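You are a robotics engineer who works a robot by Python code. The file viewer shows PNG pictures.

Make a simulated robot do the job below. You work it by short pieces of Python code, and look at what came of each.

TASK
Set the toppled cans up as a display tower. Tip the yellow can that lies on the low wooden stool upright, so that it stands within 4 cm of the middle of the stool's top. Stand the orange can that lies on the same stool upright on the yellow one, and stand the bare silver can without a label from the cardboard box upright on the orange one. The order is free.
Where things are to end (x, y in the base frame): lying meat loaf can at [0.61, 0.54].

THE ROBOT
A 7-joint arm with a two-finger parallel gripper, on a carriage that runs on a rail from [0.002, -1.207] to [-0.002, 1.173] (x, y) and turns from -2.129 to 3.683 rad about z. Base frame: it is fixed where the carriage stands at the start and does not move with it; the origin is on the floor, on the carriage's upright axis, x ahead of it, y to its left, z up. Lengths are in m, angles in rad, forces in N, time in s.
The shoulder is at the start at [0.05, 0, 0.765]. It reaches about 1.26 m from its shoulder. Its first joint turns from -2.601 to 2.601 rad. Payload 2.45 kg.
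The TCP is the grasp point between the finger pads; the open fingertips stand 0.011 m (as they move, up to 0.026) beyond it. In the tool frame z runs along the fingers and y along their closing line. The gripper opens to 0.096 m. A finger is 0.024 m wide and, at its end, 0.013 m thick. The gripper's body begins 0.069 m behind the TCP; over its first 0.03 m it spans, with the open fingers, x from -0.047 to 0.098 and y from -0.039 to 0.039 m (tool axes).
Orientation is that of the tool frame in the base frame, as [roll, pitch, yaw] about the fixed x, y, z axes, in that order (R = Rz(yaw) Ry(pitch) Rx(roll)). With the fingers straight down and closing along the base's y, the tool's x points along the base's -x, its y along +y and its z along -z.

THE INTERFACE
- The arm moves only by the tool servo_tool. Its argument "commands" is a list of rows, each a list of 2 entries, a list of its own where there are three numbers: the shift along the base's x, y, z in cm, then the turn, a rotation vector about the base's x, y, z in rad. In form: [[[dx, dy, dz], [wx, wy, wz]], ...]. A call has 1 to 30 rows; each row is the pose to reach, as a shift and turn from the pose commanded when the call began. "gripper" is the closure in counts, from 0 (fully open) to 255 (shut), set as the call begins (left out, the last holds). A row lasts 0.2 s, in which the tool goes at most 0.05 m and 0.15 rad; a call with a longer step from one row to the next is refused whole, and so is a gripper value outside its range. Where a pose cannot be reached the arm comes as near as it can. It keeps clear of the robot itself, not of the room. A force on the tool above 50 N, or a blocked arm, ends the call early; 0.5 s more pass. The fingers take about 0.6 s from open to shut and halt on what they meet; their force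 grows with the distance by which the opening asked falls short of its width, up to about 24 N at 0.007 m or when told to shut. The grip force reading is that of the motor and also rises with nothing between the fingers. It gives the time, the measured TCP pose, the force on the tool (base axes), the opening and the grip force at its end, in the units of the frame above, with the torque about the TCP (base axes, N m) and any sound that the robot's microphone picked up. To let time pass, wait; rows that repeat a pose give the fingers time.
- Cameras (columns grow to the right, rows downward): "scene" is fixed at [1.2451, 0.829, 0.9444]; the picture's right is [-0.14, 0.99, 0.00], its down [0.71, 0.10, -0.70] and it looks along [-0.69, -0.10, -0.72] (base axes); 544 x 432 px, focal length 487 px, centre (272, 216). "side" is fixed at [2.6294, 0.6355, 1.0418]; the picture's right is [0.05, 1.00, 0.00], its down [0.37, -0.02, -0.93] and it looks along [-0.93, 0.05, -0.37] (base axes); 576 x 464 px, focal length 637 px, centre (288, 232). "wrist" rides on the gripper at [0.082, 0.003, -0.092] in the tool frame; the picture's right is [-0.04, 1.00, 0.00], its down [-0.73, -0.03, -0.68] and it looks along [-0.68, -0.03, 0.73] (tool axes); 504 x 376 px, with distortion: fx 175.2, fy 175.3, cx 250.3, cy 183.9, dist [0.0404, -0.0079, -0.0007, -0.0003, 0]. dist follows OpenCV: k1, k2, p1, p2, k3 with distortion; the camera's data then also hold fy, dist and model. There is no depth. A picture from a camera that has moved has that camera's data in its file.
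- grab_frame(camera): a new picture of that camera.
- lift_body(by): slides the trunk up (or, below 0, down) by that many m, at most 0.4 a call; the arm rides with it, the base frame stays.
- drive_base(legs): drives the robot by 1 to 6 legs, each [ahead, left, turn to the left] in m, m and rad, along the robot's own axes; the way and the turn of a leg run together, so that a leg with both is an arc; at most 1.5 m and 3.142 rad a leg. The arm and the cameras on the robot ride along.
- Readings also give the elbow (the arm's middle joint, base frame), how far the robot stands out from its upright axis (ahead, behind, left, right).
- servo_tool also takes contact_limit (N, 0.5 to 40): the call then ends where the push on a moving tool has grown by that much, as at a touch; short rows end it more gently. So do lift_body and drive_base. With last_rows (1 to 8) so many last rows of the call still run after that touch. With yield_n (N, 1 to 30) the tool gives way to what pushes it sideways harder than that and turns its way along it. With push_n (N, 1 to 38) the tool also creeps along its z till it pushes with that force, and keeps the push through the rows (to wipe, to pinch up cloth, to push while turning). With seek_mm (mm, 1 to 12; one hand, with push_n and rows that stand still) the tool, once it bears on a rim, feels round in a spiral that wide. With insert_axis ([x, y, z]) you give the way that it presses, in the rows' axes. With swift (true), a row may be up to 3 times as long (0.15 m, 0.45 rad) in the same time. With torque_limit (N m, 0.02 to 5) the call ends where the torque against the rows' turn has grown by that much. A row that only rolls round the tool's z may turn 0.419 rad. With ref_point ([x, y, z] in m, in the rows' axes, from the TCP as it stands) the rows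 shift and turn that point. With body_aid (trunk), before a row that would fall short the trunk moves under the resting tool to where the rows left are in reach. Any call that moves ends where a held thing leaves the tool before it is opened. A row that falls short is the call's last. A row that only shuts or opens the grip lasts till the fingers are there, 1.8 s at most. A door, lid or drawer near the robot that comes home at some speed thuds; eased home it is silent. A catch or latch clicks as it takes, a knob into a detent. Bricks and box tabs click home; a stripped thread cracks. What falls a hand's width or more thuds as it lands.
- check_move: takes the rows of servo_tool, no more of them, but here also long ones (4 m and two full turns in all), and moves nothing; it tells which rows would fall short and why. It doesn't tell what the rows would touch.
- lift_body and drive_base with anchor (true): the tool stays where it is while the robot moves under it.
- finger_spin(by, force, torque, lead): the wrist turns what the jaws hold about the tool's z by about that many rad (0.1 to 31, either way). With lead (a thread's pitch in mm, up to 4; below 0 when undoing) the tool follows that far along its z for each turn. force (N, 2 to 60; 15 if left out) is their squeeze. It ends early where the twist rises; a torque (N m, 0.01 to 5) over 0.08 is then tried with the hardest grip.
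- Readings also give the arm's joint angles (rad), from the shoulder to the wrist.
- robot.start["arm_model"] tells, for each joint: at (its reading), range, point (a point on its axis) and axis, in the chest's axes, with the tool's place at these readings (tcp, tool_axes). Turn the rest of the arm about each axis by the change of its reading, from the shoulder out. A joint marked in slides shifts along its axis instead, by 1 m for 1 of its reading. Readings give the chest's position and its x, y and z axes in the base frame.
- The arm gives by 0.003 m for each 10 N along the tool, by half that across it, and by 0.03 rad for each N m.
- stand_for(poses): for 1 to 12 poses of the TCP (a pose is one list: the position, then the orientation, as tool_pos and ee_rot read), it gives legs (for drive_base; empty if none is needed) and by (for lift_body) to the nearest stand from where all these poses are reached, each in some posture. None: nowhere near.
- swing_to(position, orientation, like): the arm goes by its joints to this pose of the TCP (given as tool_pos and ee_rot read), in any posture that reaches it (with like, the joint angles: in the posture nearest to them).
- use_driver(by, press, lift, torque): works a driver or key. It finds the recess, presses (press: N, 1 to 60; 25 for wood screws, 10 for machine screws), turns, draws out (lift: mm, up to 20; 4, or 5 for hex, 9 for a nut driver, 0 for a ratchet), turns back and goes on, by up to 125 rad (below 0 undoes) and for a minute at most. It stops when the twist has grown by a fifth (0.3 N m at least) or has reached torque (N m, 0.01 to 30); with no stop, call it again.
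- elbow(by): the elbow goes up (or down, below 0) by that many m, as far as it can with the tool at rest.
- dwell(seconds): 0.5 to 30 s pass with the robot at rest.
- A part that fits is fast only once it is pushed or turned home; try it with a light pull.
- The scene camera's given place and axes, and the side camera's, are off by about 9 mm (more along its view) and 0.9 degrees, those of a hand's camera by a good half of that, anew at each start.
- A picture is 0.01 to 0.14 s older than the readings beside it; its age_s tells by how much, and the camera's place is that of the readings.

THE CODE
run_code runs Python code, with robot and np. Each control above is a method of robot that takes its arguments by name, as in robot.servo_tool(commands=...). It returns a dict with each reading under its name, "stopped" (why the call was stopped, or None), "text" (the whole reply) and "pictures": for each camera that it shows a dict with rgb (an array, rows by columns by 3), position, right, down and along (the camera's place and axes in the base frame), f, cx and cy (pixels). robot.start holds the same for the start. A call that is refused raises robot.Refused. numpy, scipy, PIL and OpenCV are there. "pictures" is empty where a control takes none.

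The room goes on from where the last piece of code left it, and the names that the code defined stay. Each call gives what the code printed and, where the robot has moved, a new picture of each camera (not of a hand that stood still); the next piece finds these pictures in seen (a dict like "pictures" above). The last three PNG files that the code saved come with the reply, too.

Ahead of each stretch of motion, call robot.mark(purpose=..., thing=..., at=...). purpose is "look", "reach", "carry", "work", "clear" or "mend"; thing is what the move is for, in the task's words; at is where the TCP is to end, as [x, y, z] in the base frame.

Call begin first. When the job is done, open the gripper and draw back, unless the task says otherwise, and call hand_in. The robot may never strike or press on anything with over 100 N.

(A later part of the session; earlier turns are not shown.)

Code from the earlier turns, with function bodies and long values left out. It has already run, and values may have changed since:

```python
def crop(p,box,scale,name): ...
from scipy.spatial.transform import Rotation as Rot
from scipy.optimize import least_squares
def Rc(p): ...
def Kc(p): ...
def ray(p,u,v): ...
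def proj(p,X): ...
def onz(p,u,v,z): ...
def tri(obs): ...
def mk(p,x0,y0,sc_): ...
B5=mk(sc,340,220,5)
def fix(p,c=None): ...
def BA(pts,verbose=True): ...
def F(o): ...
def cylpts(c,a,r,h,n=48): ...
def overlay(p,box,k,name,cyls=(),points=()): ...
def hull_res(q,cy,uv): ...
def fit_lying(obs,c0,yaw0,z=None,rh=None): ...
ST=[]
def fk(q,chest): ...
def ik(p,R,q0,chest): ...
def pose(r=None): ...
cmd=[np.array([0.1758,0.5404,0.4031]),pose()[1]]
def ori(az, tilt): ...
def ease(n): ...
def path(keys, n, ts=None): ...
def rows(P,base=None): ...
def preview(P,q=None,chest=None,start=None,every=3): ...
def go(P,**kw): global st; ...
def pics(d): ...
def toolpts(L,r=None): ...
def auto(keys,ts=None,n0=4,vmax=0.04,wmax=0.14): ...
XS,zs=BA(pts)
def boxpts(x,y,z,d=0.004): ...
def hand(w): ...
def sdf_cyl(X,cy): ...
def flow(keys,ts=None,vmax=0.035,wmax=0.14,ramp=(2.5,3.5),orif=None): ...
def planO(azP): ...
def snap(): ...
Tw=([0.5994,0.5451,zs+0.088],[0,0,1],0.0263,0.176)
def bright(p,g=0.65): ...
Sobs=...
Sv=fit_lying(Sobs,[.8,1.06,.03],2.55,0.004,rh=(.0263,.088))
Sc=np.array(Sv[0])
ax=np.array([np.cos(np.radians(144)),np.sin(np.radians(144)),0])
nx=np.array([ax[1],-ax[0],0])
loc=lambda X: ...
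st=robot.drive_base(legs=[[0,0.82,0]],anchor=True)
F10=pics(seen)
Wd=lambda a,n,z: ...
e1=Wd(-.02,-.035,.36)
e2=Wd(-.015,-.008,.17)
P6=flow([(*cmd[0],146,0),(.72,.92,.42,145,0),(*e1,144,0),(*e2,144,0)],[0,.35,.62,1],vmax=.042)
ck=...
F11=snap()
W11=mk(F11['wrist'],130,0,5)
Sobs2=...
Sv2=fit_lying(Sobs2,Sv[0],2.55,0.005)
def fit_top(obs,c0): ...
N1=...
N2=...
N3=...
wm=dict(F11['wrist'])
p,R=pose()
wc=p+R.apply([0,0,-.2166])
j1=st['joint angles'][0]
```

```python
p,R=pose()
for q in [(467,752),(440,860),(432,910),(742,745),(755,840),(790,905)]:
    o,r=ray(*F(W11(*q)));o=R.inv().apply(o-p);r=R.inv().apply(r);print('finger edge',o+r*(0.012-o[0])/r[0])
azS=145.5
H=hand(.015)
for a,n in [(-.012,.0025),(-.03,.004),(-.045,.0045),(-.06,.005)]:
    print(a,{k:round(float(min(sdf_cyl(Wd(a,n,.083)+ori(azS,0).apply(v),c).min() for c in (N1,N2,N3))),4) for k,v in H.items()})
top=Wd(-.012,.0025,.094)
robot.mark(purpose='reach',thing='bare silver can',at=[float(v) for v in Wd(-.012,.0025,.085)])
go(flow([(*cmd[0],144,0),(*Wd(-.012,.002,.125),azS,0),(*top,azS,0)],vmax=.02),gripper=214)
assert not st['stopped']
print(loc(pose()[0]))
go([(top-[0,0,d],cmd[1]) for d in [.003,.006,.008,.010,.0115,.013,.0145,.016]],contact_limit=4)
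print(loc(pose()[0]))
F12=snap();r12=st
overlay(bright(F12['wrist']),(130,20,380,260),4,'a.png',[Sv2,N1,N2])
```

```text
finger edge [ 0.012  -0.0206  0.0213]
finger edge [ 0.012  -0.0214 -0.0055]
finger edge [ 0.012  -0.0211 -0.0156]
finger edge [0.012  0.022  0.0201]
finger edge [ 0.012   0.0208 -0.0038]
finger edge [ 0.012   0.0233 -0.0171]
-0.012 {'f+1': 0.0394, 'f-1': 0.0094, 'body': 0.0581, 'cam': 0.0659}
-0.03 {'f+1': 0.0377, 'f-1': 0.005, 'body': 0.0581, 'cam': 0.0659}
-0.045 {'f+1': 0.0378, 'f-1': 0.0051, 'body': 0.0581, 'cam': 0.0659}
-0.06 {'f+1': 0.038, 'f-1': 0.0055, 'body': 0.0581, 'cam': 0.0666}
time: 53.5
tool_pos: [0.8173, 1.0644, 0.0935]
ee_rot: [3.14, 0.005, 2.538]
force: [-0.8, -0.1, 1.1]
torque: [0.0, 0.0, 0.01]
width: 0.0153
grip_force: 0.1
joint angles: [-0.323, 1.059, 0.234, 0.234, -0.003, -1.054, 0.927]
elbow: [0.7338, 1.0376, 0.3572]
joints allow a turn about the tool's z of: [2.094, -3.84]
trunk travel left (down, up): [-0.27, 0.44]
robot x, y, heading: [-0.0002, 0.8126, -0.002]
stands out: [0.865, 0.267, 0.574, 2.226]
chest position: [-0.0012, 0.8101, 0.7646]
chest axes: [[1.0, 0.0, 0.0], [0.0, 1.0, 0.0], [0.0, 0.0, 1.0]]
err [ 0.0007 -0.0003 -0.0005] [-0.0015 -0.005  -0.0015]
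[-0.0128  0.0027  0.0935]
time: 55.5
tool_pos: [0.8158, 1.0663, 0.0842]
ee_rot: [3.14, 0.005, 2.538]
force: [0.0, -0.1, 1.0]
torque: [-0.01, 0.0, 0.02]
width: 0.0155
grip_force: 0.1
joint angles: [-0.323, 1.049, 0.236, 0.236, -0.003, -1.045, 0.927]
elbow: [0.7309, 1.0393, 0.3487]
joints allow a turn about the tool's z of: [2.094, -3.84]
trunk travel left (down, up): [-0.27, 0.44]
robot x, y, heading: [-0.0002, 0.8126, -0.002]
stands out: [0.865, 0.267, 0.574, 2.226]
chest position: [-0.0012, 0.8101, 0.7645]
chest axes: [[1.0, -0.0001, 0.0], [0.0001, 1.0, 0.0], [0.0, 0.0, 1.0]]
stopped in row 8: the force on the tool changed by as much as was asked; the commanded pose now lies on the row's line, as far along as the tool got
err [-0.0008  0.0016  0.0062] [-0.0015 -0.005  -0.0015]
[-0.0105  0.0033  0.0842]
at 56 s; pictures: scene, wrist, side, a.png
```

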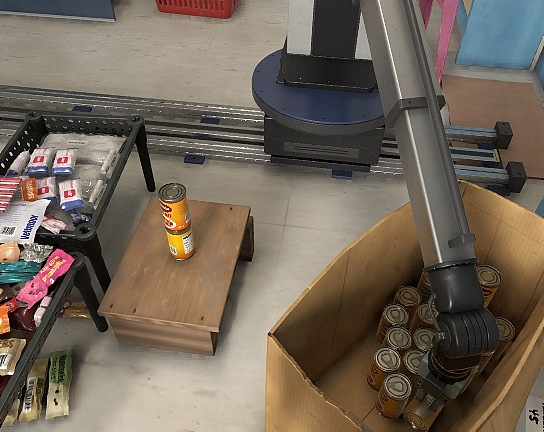

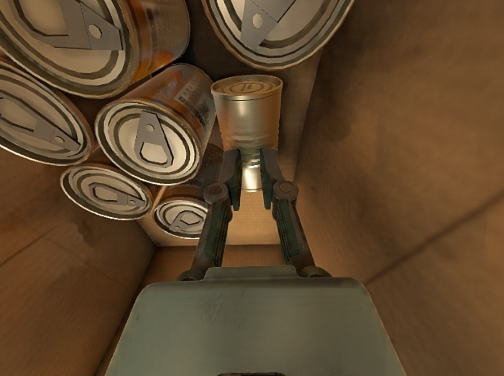

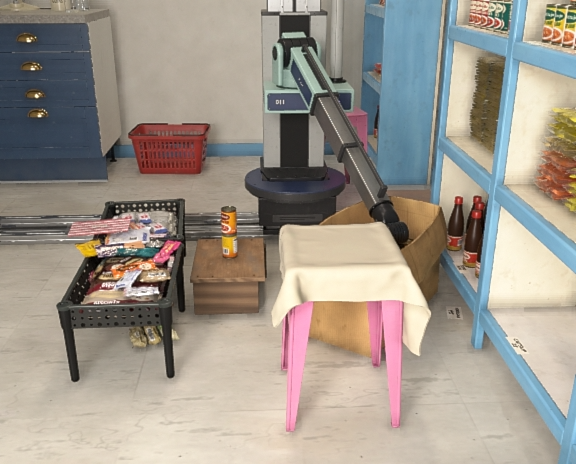

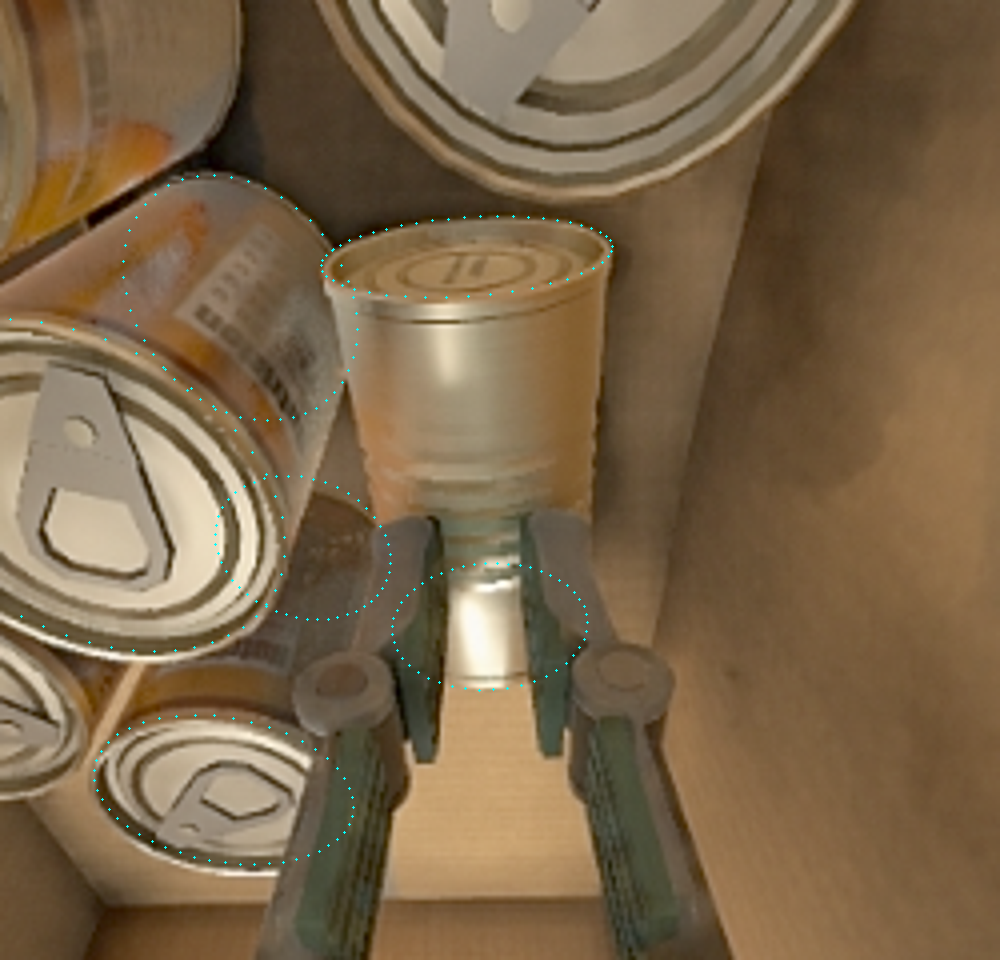

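```python
end=Wd(-.106,.005,cmd[0][2])
robot.mark(purpose='work',thing='bare silver can',at=[float(v) for v in end])
P7=flow([(*cmd[0],azS,0),(*Wd(-.045,.0047,cmd[0][2]),azS,0),(*end,azS,0)],[0,.36,1],vmax=.009,ramp=(6,3))
print(len(P7))
go(P7,push_n=8)
cmd[0]=pose()[0]
print(loc(pose()[0]))
F13=snap();r13=st
d=pose()[0]-pose(r12)[0];d[2]=0
Sv3=(np.array(Sv2[0])+d,)+tuple(Sv2[1:])
overlay(bright(F13['wrist']),(130,20,380,260),4,'a.png',[Sv3,N2])
overlay(bright(F13['scene']),(340,320,480,432),7,'b.png',[Sv3,N1,N2])
```

```text
16
time: 59.2
tool_pos: [0.8933, 1.0104, 0.0839]
ee_rot: [3.141, -0.005, 2.542]
force: [-3.2, 2.5, 7.9]
torque: [0.05, 0.05, -0.01]
width: 0.0155
grip_force: 0.1
joint angles: [-0.234, 1.08, 0.264, 0.264, 0.003, -1.084, 0.833]
elbow: [0.81, 0.9866, 0.3483]
joints allow a turn about the tool's z of: [2.094, -3.84]
trunk travel left (down, up): [-0.27, 0.44]
robot x, y, heading: [-0.0002, 0.8126, -0.002]
stands out: [0.943, 0.267, 0.574, 2.226]
chest position: [-0.0016, 0.81, 0.7646]
chest axes: [[1.0, 0.0, 0.0006], [0.0, 1.0, 0.0002], [-0.0006, -0.0002, 1.0]]
err [-0.0008 -0.0011 -0.0003] [0.0033 0.0038 0.0025]
[-0.106   0.0037  0.0839]
at 59 s; pictures: scene, wrist, side, a.png, b.png
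```

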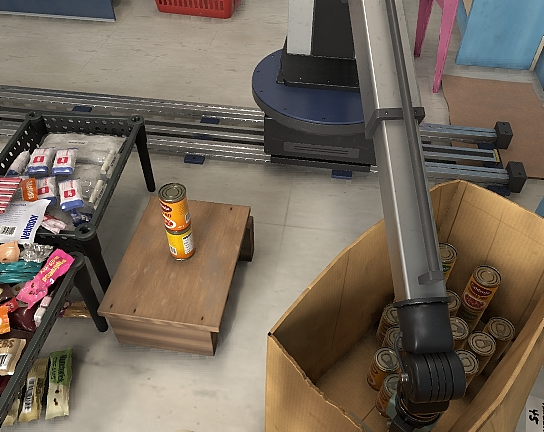

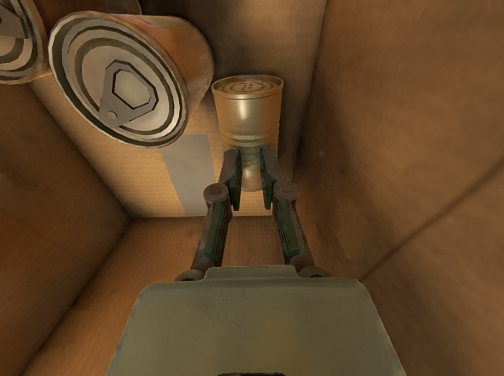

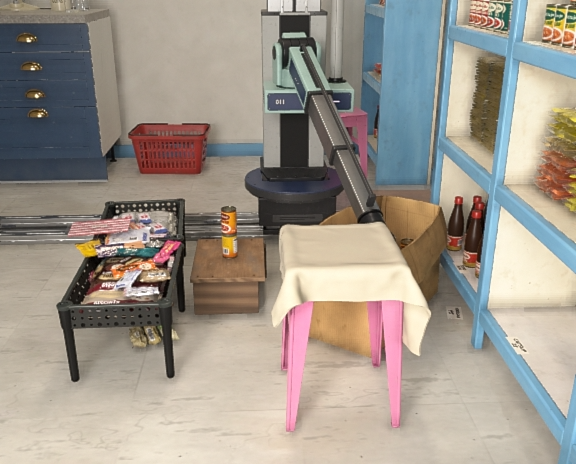

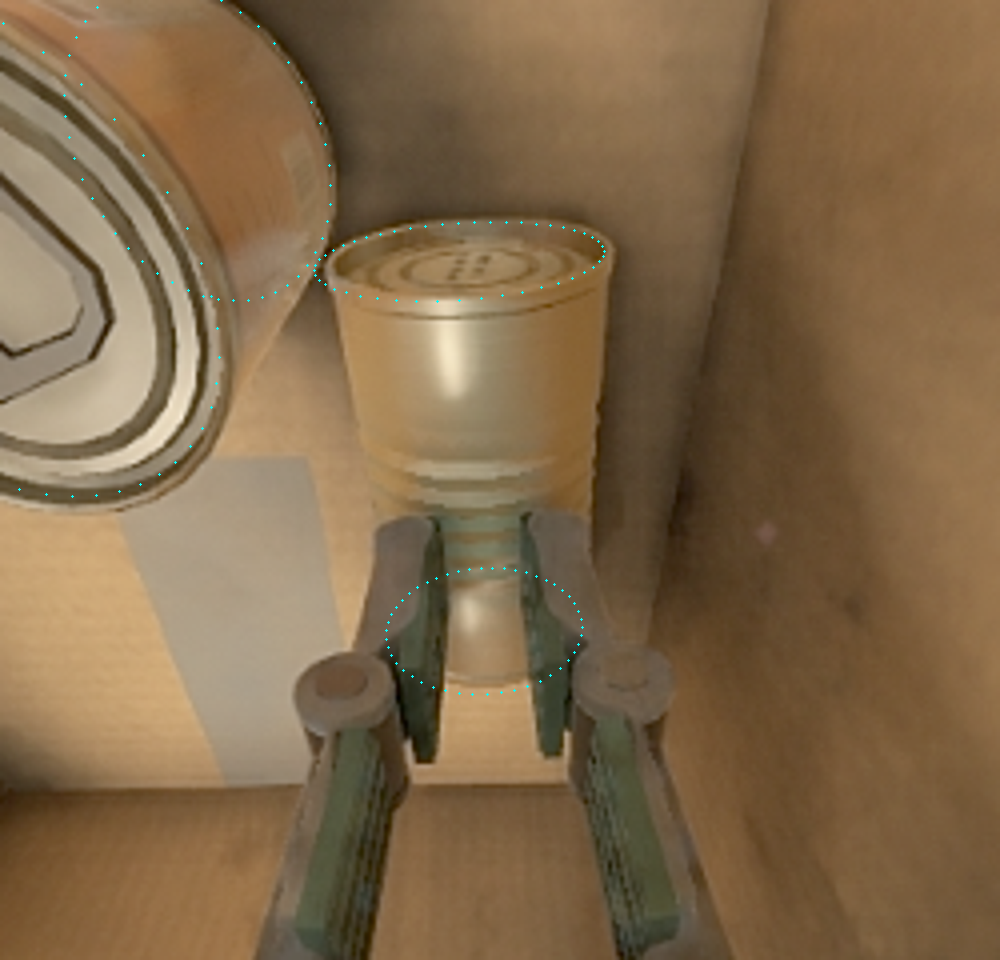

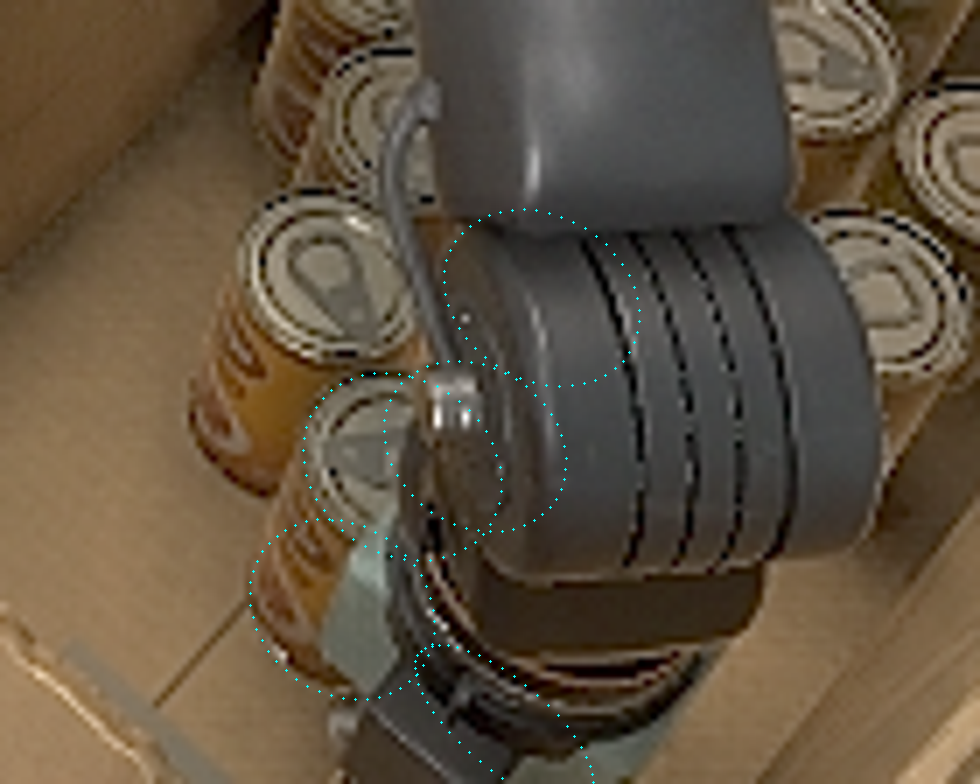

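```python
aS=np.array([np.cos(np.radians(azS)),np.sin(np.radians(azS)),0])
def oriS(v):  # az, tilt, roll about the level camera-side direction (roll>0: hand leans away from the wall)
    a=np.array([np.cos(np.radians(v[3])),np.sin(np.radians(v[3])),0])
    return Rot.from_rotvec(-a*np.radians(v[5]))*ori(v[3],v[4])
tS,rS=-10,7
Rg=oriS([0,0,0,azS,tS,rS]);zt=Rg.as_matrix()[:,2];print('lean n',-zt@nx,'lean a',-zt@ax)
S3c=Wd(-.099,.0035,.034)
gS=S3c-.008*zt-0.001*nx;preS=gS-.052*zt
H=hand(.065);Sv3=(S3c,aS,.0262,.0875)
for u in (0,.5,1):
    p=preS+(gS-preS)*u;X={k:p+Rg.apply(v) for k,v in H.items()}
    print(loc(p),{k:(round(float(min(sdf_cyl(v,c).min() for c in (N1,N2,N3))),4),round(float(((v-Sc)@nx).max()),4),round(float(v[:,2].min()),4),round(float(sdf_cyl(v,Sv3).min()),4)) for k,v in X.items()})
ck=robot.check_move(commands=rows([(preS,Rg),(gS,Rg),(gS+.006*zt,Rg)]))['text'];print(ck)
preview([(gS,Rg)])
w=gS-.2166*zt;sh=np.array(st['chest position'])+[.05,0,0]
for u in np.linspace(.1,.6,6): print(loc(w+(sh-w)*u))
assert ck.startswith('every')
robot.mark(purpose='reach',thing='bare silver can',at=[float(v) for v in gS])
up=cmd[0]+[0,0,.007]+.001*ax
go([(cmd[0]+[0,0,.003]+.0006*ax,cmd[1]),(up,cmd[1])])
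off=pose()[0]-up;cmd[0]=up+[0,0,off[2]]
go(flow([(*cmd[0],azS,0,0),(*preS,azS,tS,rS)],orif=oriS,ramp=(2,2)),gripper=82)
F14=snap();r14=st
overlay(bright(F14['wrist']),(130,20,380,260),4,'a.png',[Sv3,N2])
```

```text
lean n -0.11543116774136411 lean a -0.1767303744634025
[-0.1096 -0.0044  0.0926] {'f+1': (0.0686, 0.0471, 0.0733, 0.0214), 'f-1': (0.0246, -0.0308, 0.0638, 0.0228), 'body': (0.0703, 0.0278, 0.15, 0.0961), 'cam': (0.0854, 0.0011, 0.1792, 0.122)}
[-0.105  -0.0014  0.0672] {'f+1': (0.0686, 0.0501, 0.0479, 0.0069), 'f-1': (0.0204, -0.0278, 0.0384, 0.0088), 'body': (0.0448, 0.0308, 0.1246, 0.0702), 'cam': (0.06, 0.0041, 0.1538, 0.0966)}
[-0.1004  0.0016  0.0418] {'f+1': (0.0619, 0.0531, 0.0225, 0.0053), 'f-1': (0.0164, -0.0248, 0.013, 0.0073), 'body': (0.0205, 0.0338, 0.0992, 0.0444), 'cam': (0.0346, 0.0071, 0.1284, 0.0715)}
every row is in reach
0 [0.8876 1.012  0.0418] wrist [0.9038 0.9693 0.2535] [-0.18  1.04  0.27  0.27  0.24 -1.09  0.66]
max step [np.float64(0.042501430920321236), 0.21295557496429995]
[-0.0789 -0.0866  0.3046]
[-0.019  -0.1498  0.3558]
[ 0.0408 -0.2129  0.4069]
[ 0.1007 -0.2761  0.458 ]
[ 0.1605 -0.3393  0.5091]
[ 0.2204 -0.4024  0.5602]
time: 60.0
tool_pos: [0.8941, 1.0105, 0.0862]
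ee_rot: [-3.141, -0.001, 2.539]
force: [0.0, 0.6, -0.1]
torque: [-0.02, 0.04, -0.02]
width: 0.0156
grip_force: 0.0
joint angles: [-0.234, 1.084, 0.262, 0.262, 0.002, -1.086, 0.834]
elbow: [0.8094, 0.9898, 0.3512]
joints allow a turn about the tool's z of: [2.094, -3.84]
trunk travel left (down, up): [-0.27, 0.44]
robot x, y, heading: [-0.0002, 0.8125, -0.002]
stands out: [0.944, 0.267, 0.574, 2.226]
chest position: [-0.0012, 0.81, 0.7645]
chest axes: [[1.0, -0.0002, 0.0], [0.0002, 1.0, 0.0], [0.0, 0.0, 1.0]]
err [ 0.0016 -0.0005 -0.0047] [ 0.0001  0.0012 -0.0005]
time: 61.4
tool_pos: [0.8926, 1.002, 0.0929]
ee_rot: [3.022, -0.176, 2.561]
force: [1.4, 0.1, -0.8]
torque: [-0.02, -0.02, -0.01]
width: 0.0648
grip_force: 0.0
joint angles: [-0.173, 1.086, 0.264, 0.264, 0.23, -1.143, 0.663]
elbow: [0.8217, 0.9445, 0.3508]
joints allow a turn about the tool's z of: [2.269, -3.665]
trunk travel left (down, up): [-0.27, 0.44]
robot x, y, heading: [-0.0002, 0.8126, -0.002]
stands out: [0.954, 0.267, 0.574, 2.226]
chest position: [-0.0012, 0.8101, 0.7645]
chest axes: [[1.0, 0.0, 0.0], [0.0, 1.0, 0.0], [0.0, 0.0, 1.0]]
err [0.0011 0.0003 0.0003] [-0.0021  0.0047  0.0008]
at 61 s; pictures: scene, wrist, side, a.png
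```

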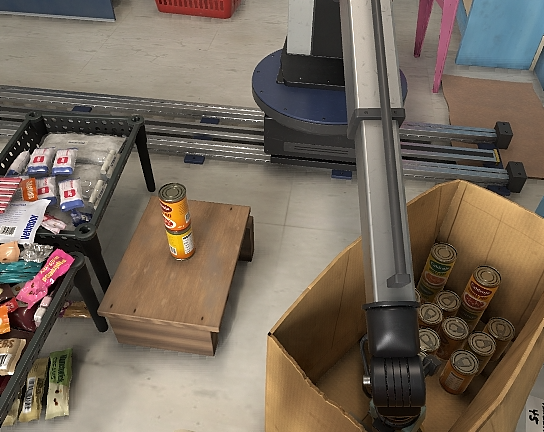

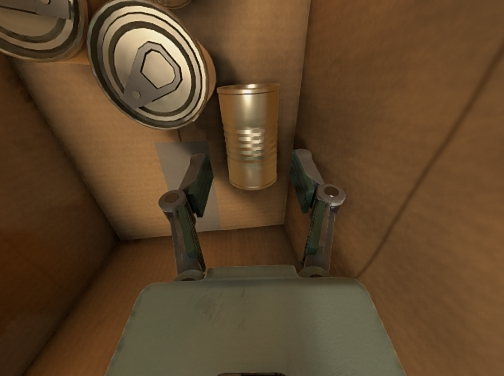

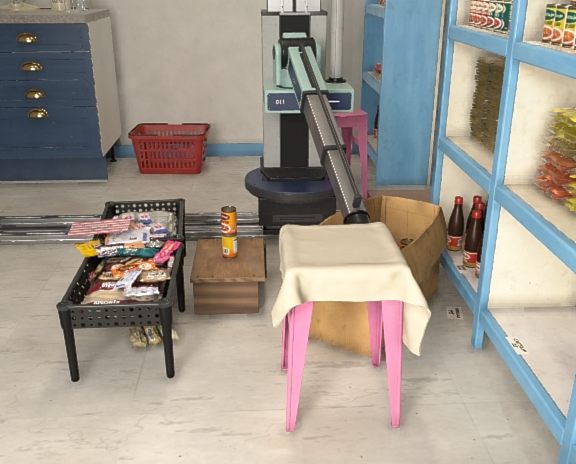

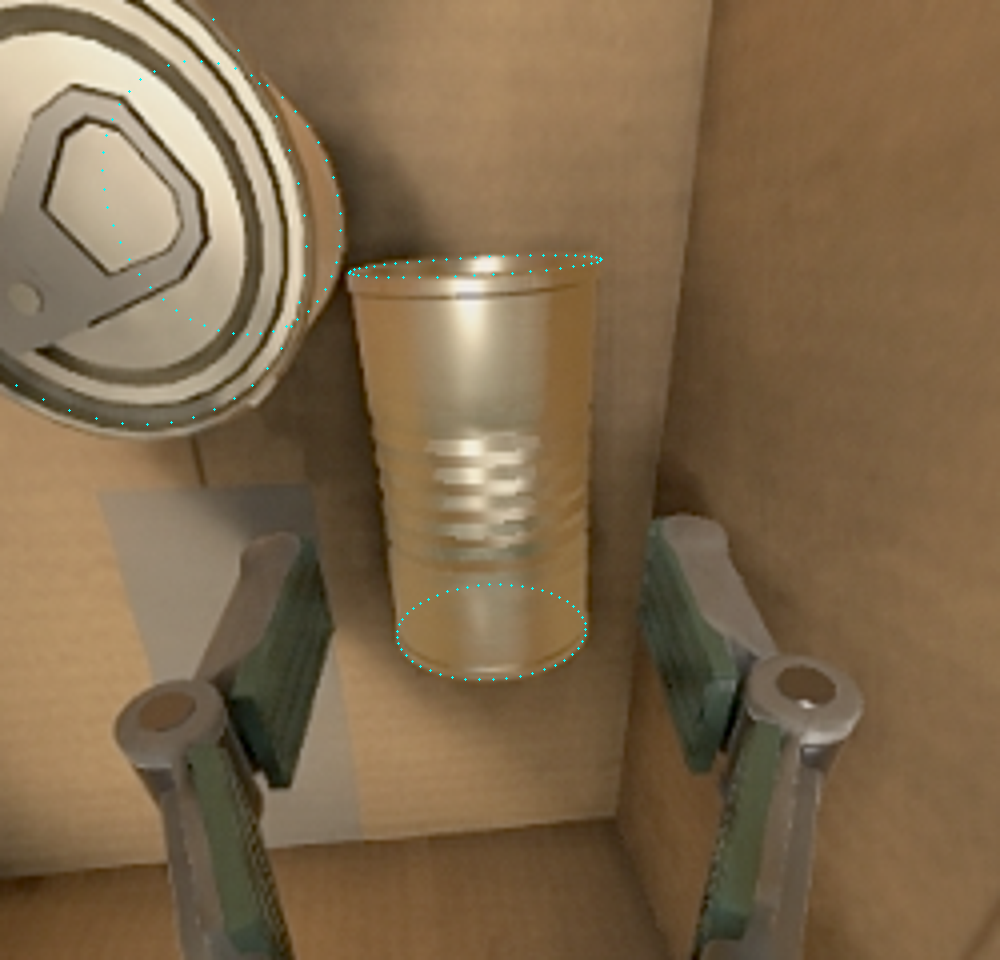

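```python
gS2=gS-.001*zt
go(flow([(*cmd[0],azS,tS,rS),(*gS2,azS,tS,rS)],orif=oriS,vmax=.012,ramp=(1,3)),contact_limit=10)
assert not st['stopped']
go([tuple(cmd)],gripper=255)
F15=snap();r15=st
overlay(bright(F15['wrist']),(130,50,380,280),4,'a.png',[Sv3])
```

```text
time: 64.0
tool_pos: [0.8888, 1.0109, 0.0416]
ee_rot: [3.021, -0.178, 2.561]
force: [-0.2, 0.0, 0.2]
torque: [0.02, 0.0, -0.01]
width: 0.0648
grip_force: 0.1
joint angles: [-0.183, 1.04, 0.276, 0.276, 0.237, -1.094, 0.66]
elbow: [0.8193, 0.9527, 0.3069]
joints allow a turn about the tool's z of: [2.269, -3.665]
trunk travel left (down, up): [-0.27, 0.44]
robot x, y, heading: [-0.0002, 0.8126, -0.002]
stands out: [0.949, 0.267, 0.574, 2.226]
chest position: [-0.0012, 0.8101, 0.7645]
chest axes: [[1.0, 0.0, 0.0], [0.0, 1.0, 0.0], [0.0, 0.0, 1.0]]
err [ 0.0012 -0.0009 -0.0012] [-0.0002  0.0059  0.0007]
time: 65.1
tool_pos: [0.8888, 1.011, 0.0415]
ee_rot: [3.021, -0.178, 2.561]
force: [0.4, -0.9, 0.8]
mean force: [0.19, -0.26, 0.01]
torque: [-0.01, 0.02, 0.02]
width: 0.0523
grip_force: 23.4
joint angles: [-0.183, 1.04, 0.276, 0.276, 0.237, -1.096, 0.661]
elbow: [0.8193, 0.9527, 0.3069]
joints allow a turn about the tool's z of: [2.269, -3.665]
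trunk travel left (down, up): [-0.27, 0.44]
robot x, y, heading: [-0.0002, 0.8126, -0.002]
stands out: [0.949, 0.267, 0.574, 2.226]
chest position: [-0.0012, 0.8101, 0.7645]
chest axes: [[1.0, 0.0, 0.0], [0.0, 1.0, 0.0], [0.0, 0.0, 1.0]]
err [ 0.0012 -0.0008 -0.0013] [-0.0002  0.0059  0.0007]
at 65 s; pictures: scene, wrist, side, a.png
```

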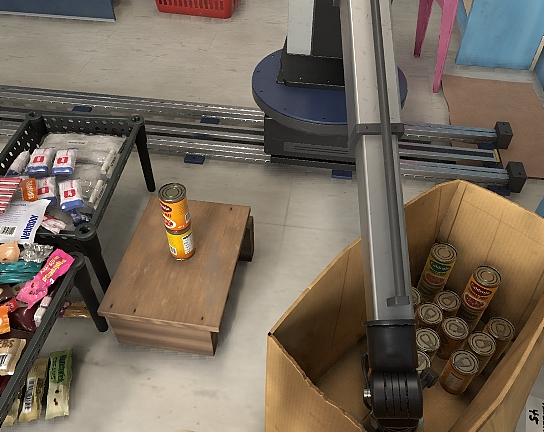

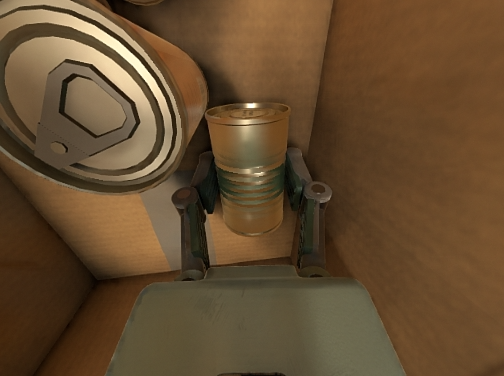

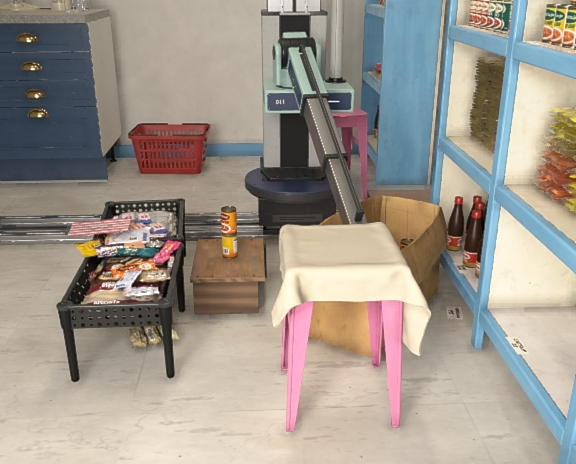

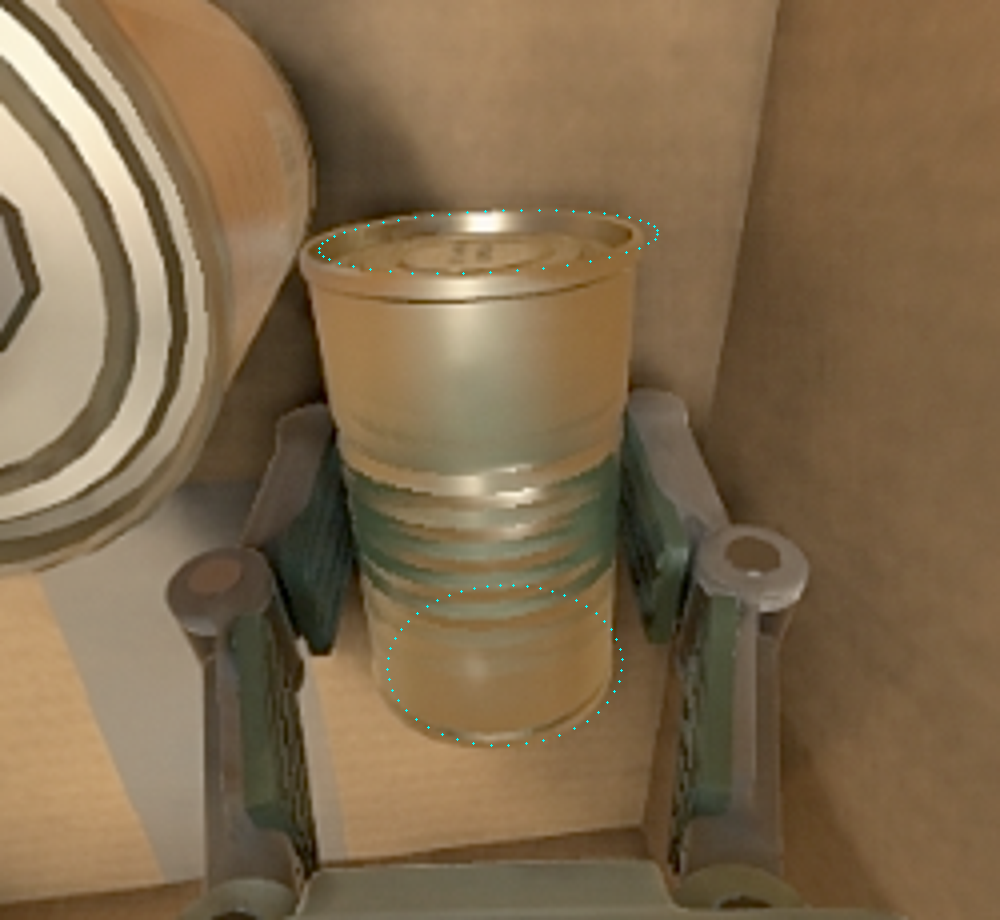

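```python
p,R=pose();cS=R.inv().apply(S3c-p);cS[1]=0;aSt=R.inv().apply(-aS);aSt[1]=0
tu=np.degrees(np.arctan2(-aSt[0],-aSt[2]));print(cS,aSt,tu)
azQ=115;Rq=ori(azQ,tu);print(Rq.apply(aSt))
Tc=np.array([0.5994,0.5451,zs+.0875*2.5]);plS=Tc-Rq.apply(cS)
keys=[(*cmd[0],azS,tS,rS),(*Wd(-.106,.002,.14),azS,tS,rS-1),(*Wd(-.085,-.045,.33),azS,-4,2),(*Wd(-.075,-.17,.43),138,18,0),(.655,.69,.435,123,56,0),(*(plS+[.003,.014,.045]),azQ,tu-3,0),(*(plS+[0,0,.009]),azQ,tu,0)]
P8=flow(keys,[0,.13,.3,.46,.68,.88,1],orif=oriS,vmax=.044,ramp=(4,5))
preview(P8)
H=hand(.052);H['can']=np.vstack(cylpts(cS,aSt,.0263,.088)+cylpts(cS,aSt,.0263,.03));H['wrist']=boxpts((-.04,.04),(-.04,.04),(-.26,-.13),.02)
from scipy.spatial import cKDTree
rim=[(0.467,1.093),(0.5125,1.039),(0.60,0.944),(0.73,0.846),(0.866,0.772),(1.039,1.0),(0.81,1.16),(0.581,1.276),(0.467,1.093)]
WP=np.array([(a[0]+(b[0]-a[0])*t,a[1]+(b[1]-a[1])*t,z) for a,b in zip(rim,rim[1:]) for t in np.linspace(0,1,60) for z in np.linspace(.2,.315,20)]);KT=cKDTree(WP)
for k,v in H.items():
    print(k,'box',round(min(KT.query(p+R.apply(v))[0].min() for p,R in P8),3),'cans',round(min(sdf_cyl(p+R.apply(v),c).min() for p,R in P8 for c in (N1,N2)),4),'tower',np.round([sdf_cyl(p+R.apply(v),Tw).min() for p,R in P8[-7:]],3))
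ck=robot.check_move(commands=rows(P8[-28:]+[(plS-[0,0,.006],Rq),(plS-.1*Rq.as_matrix()[:,2],Rq)]))['text'];print(len(P8),ck)
```

```text
[0.0015 0.     0.0081] [-0.984   0.     -0.1783] 79.72769510128933
[ 0. -0.  1.]
0 [0.8888 1.0118 0.0503] wrist [0.9052 0.9691 0.262 ] [-0.18  1.05  0.27  0.27  0.24 -1.1   0.66]
3 [0.8923 1.0092 0.1366] wrist [0.9106 0.9694 0.3488] [-0.18  1.13  0.25  0.25  0.21 -1.19  0.69]
6 [0.8709 0.9972 0.2617] wrist [0.8863 0.9706 0.4761] [-0.19  1.24  0.22  0.22  0.14 -1.29  0.75]
9 [0.826  0.9632 0.3716] wrist [0.821  0.9614 0.5881] [-0.19  1.35  0.17  0.17  0.   -1.33  0.82]
12 [0.7703 0.8938 0.4292] wrist [0.7235 0.9353 0.6366] [-0.18  1.39  0.12  0.12 -0.25 -1.21  0.97]
15 [0.7166 0.808  0.4333] wrist [0.6357 0.8986 0.6126] [-0.15  1.32  0.08  0.08 -0.57 -1.04  1.22]
18 [0.6685 0.7173 0.4349] wrist [0.572  0.8555 0.5708] [-0.09  1.22  0.05  0.05 -0.98 -0.95  1.54]
21 [0.6227 0.6219 0.4275] wrist [0.528  0.7981 0.5108] [ 0.03  1.08  0.04  0.04 -1.42 -0.95  1.9 ]
24 [0.597  0.5563 0.3913] wrist [0.5072 0.7488 0.4334] [ 0.13  0.95  0.05  0.05 -1.75 -1.    2.19]
26 [0.5961 0.5521 0.3709] wrist [0.5061 0.7452 0.4095] [ 0.14  0.92  0.06  0.06 -1.79 -1.01  2.24]
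max step [np.float64(0.04262839990260641), 0.10857167887026917]
f+1 box 0.035 cans 0.0642 tower [0.139 0.112 0.09  0.076 0.059 0.045 0.039]
f-1 box 0.089 cans 0.0192 tower [0.107 0.093 0.085 0.075 0.059 0.045 0.039]
body box 0.044 cans 0.0282 tower [0.179 0.153 0.128 0.105 0.083 0.07  0.066]
cam box 0.068 cans 0.0431 tower [0.188 0.154 0.121 0.095 0.078 0.071 0.071]
can box 0.058 cans 0.0032 tower [0.093 0.067 0.053 0.044 0.028 0.014 0.008]
wrist box 0.037 cans 0.087 tower [0.235 0.208 0.181 0.156 0.135 0.125 0.123]
27 every row is in reach
at 65 s; pictures: scene, wrist, side
```

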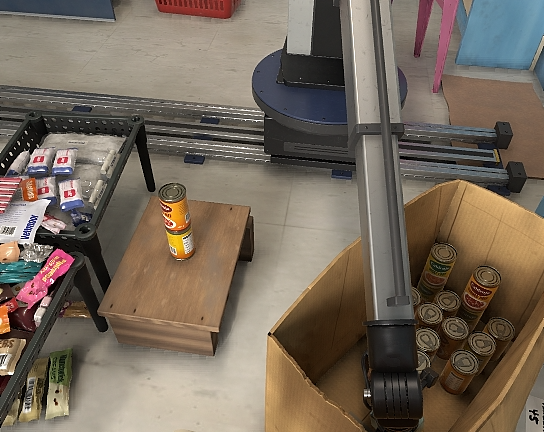

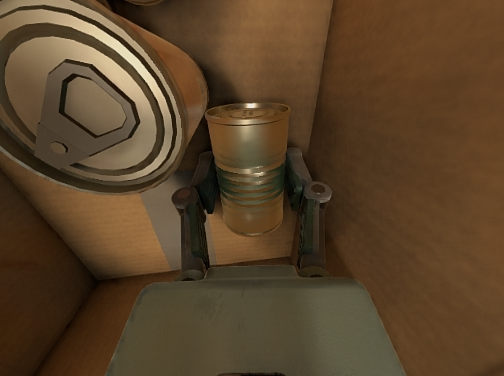

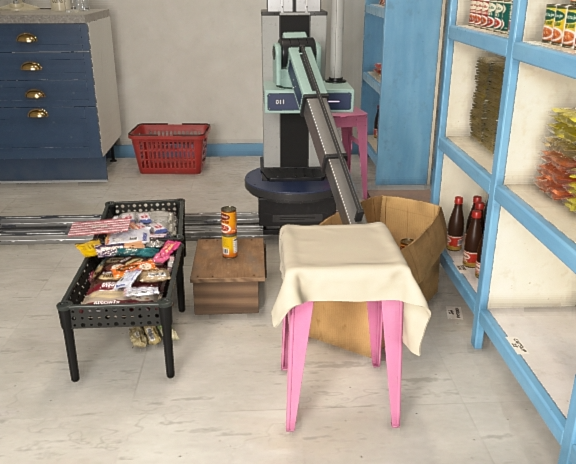

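```python
keys[1]=(*Wd(-.113,.004,.14),azS,tS+1,rS-1);keys[-1]=(*(plS+[0,0,.010]),azQ,tu,0)
P8=flow(keys,[0,.13,.3,.46,.68,.88,1],orif=oriS,vmax=.044,ramp=(6,6))
print(len(P8))
robot.mark(purpose='carry',thing='bare silver can',at=[float(v) for v in plS]);go(P8)
F16=snap();r16=st
p,R=pose();Sh=(p+R.apply(cS),R.apply(aSt),.0263,.0875);print(Sh)
Ost=([0.5994,0.5451,zs+.0875*1.5],[0,0,1],.0263,.0875)
overlay(bright(F16['wrist']),(160,0,340,270),4,'a.png',[Sh,Ost])
overlay(F16['scene'],(125,125,235,265),7,'b.png',[Sh,Ost])
overlay(F16['side'],(190,165,280,265),9,'c.png',[Sh,Ost])
```

```text
29
time: 71.5
tool_pos: [0.5968, 0.5511, 0.3722]
ee_rot: [3.136, 1.386, 1.996]
force: [-0.1, 0.3, -2.5]
torque: [0.08, 0.01, -0.03]
width: 0.0523
grip_force: 24.0
joint angles: [0.14, 0.92, 0.061, 0.061, -1.778, -1.007, 2.227]
elbow: [0.4269, 0.756, 0.4706]
joints allow a turn about the tool's z of: [0.698, -5.236]
trunk travel left (down, up): [-0.27, 0.44]
robot x, y, heading: [-0.0002, 0.8126, -0.002]
stands out: [0.644, 0.267, 0.574, 2.226]
chest position: [-0.0012, 0.81, 0.7645]
chest axes: [[1.0, 0.0, -0.0001], [0.0, 1.0, 0.0], [0.0001, 0.0, 1.0]]
err [ 0.0007 -0.001   0.0003] [ 0.0054  0.0014 -0.0056]
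(array([0.6   , 0.5441, 0.3692]), array([ 0.0014, -0.0054,  1.    ]), 0.0263, 0.0875)
at 71 s; pictures: scene, wrist, side, a.png, b.png, c.png
```

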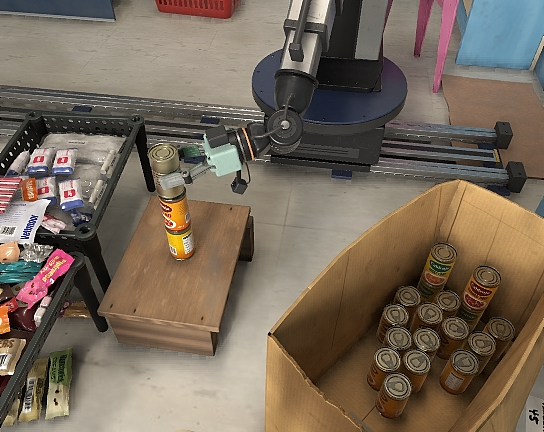

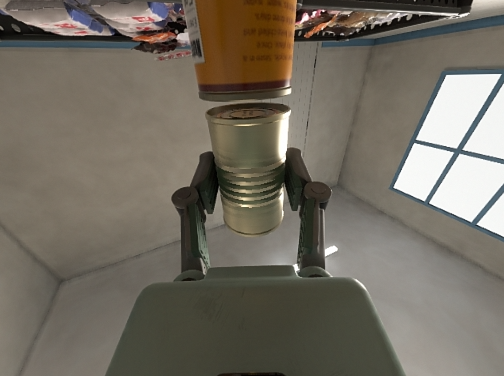

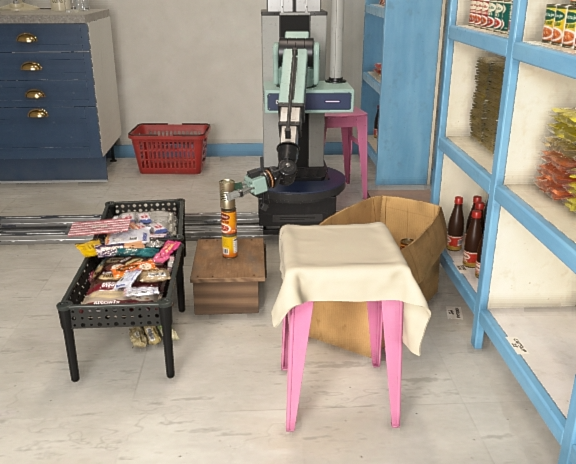

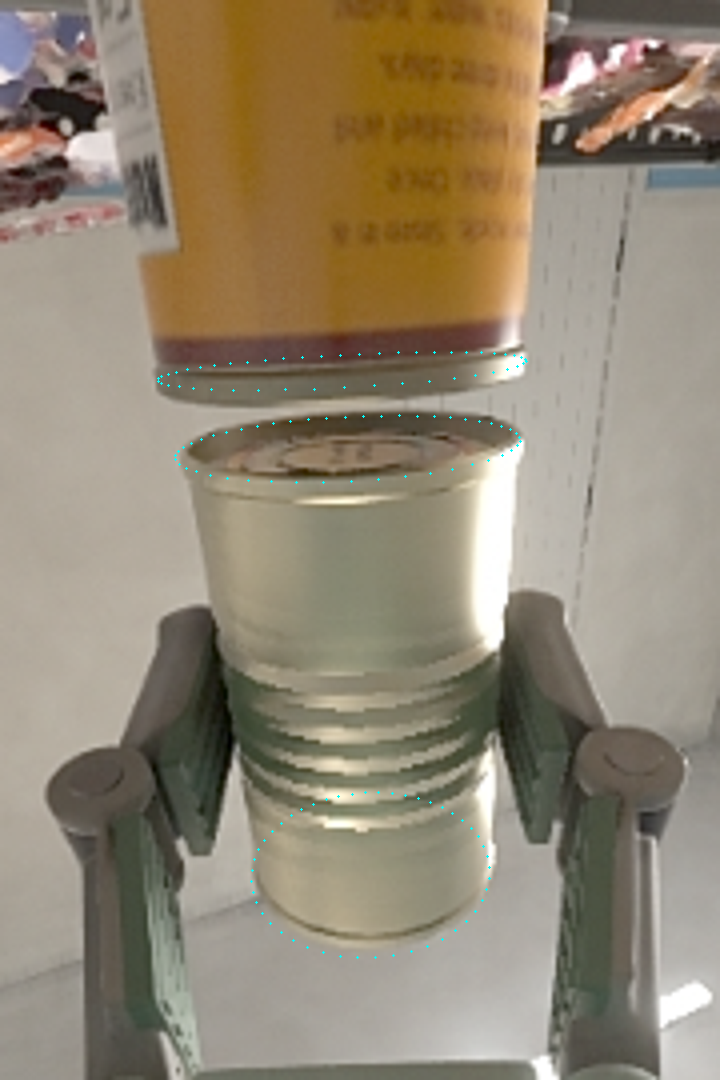

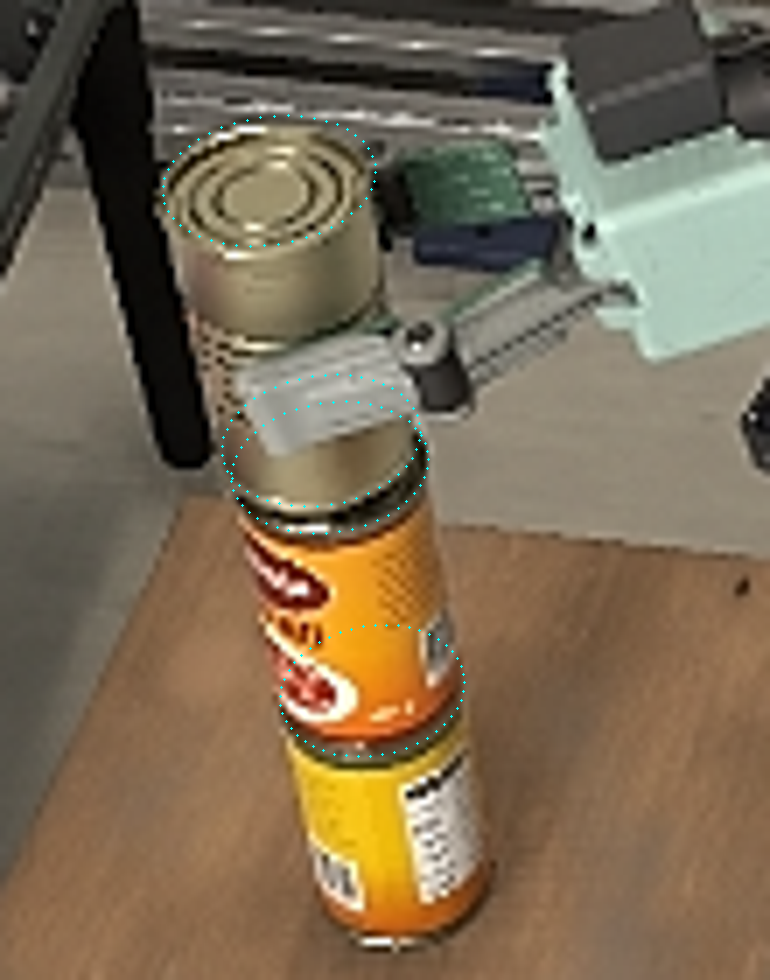

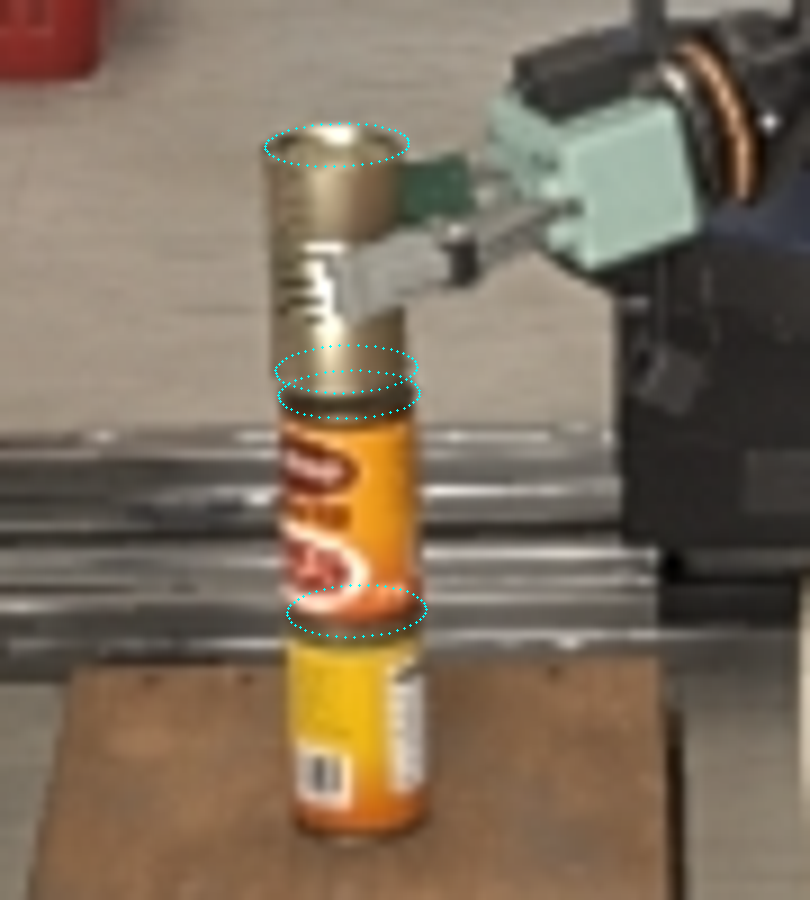

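```python
p0=cmd[0].copy();R0=cmd[1]
go([(p0+[-.0008,.0008,-d],R0) for d in [.003,.0055,.007,.008,.009,.010,.011,.012,.013]],contact_limit=3)
F17=snap();r17=st
crop(bright(F17['wrist']),(160,0,340,270),4,'a.png')
crop(F17['scene'],(125,125,235,265),7,'b.png')
```

```text
time: 73.2
tool_pos: [0.5964, 0.5519, 0.3645]
ee_rot: [3.14, 1.387, 2.001]
force: [0.1, -0.1, 0.3]
torque: [-0.06, -0.02, -0.04]
width: 0.0523
grip_force: 23.5
joint angles: [0.138, 0.908, 0.063, 0.063, -1.787, -1.012, 2.243]
elbow: [0.4281, 0.7566, 0.4651]
joints allow a turn about the tool's z of: [0.698, -5.236]
trunk travel left (down, up): [-0.27, 0.44]
robot x, y, heading: [-0.0002, 0.8126, -0.002]
stands out: [0.643, 0.267, 0.574, 2.226]
chest position: [-0.0012, 0.8101, 0.7645]
chest axes: [[1.0, 0.0, 0.0], [0.0, 1.0, 0.0], [0.0, 0.0, 1.0]]
stopped in row 6: the force on the tool changed by as much as was asked; the commanded pose now lies on the row's line, as far along as the tool got
err [ 0.0011 -0.001   0.0056] [ 0.0042  0.0016 -0.0046]
at 73 s; pictures: scene, wrist, side, a.png, b.png
```

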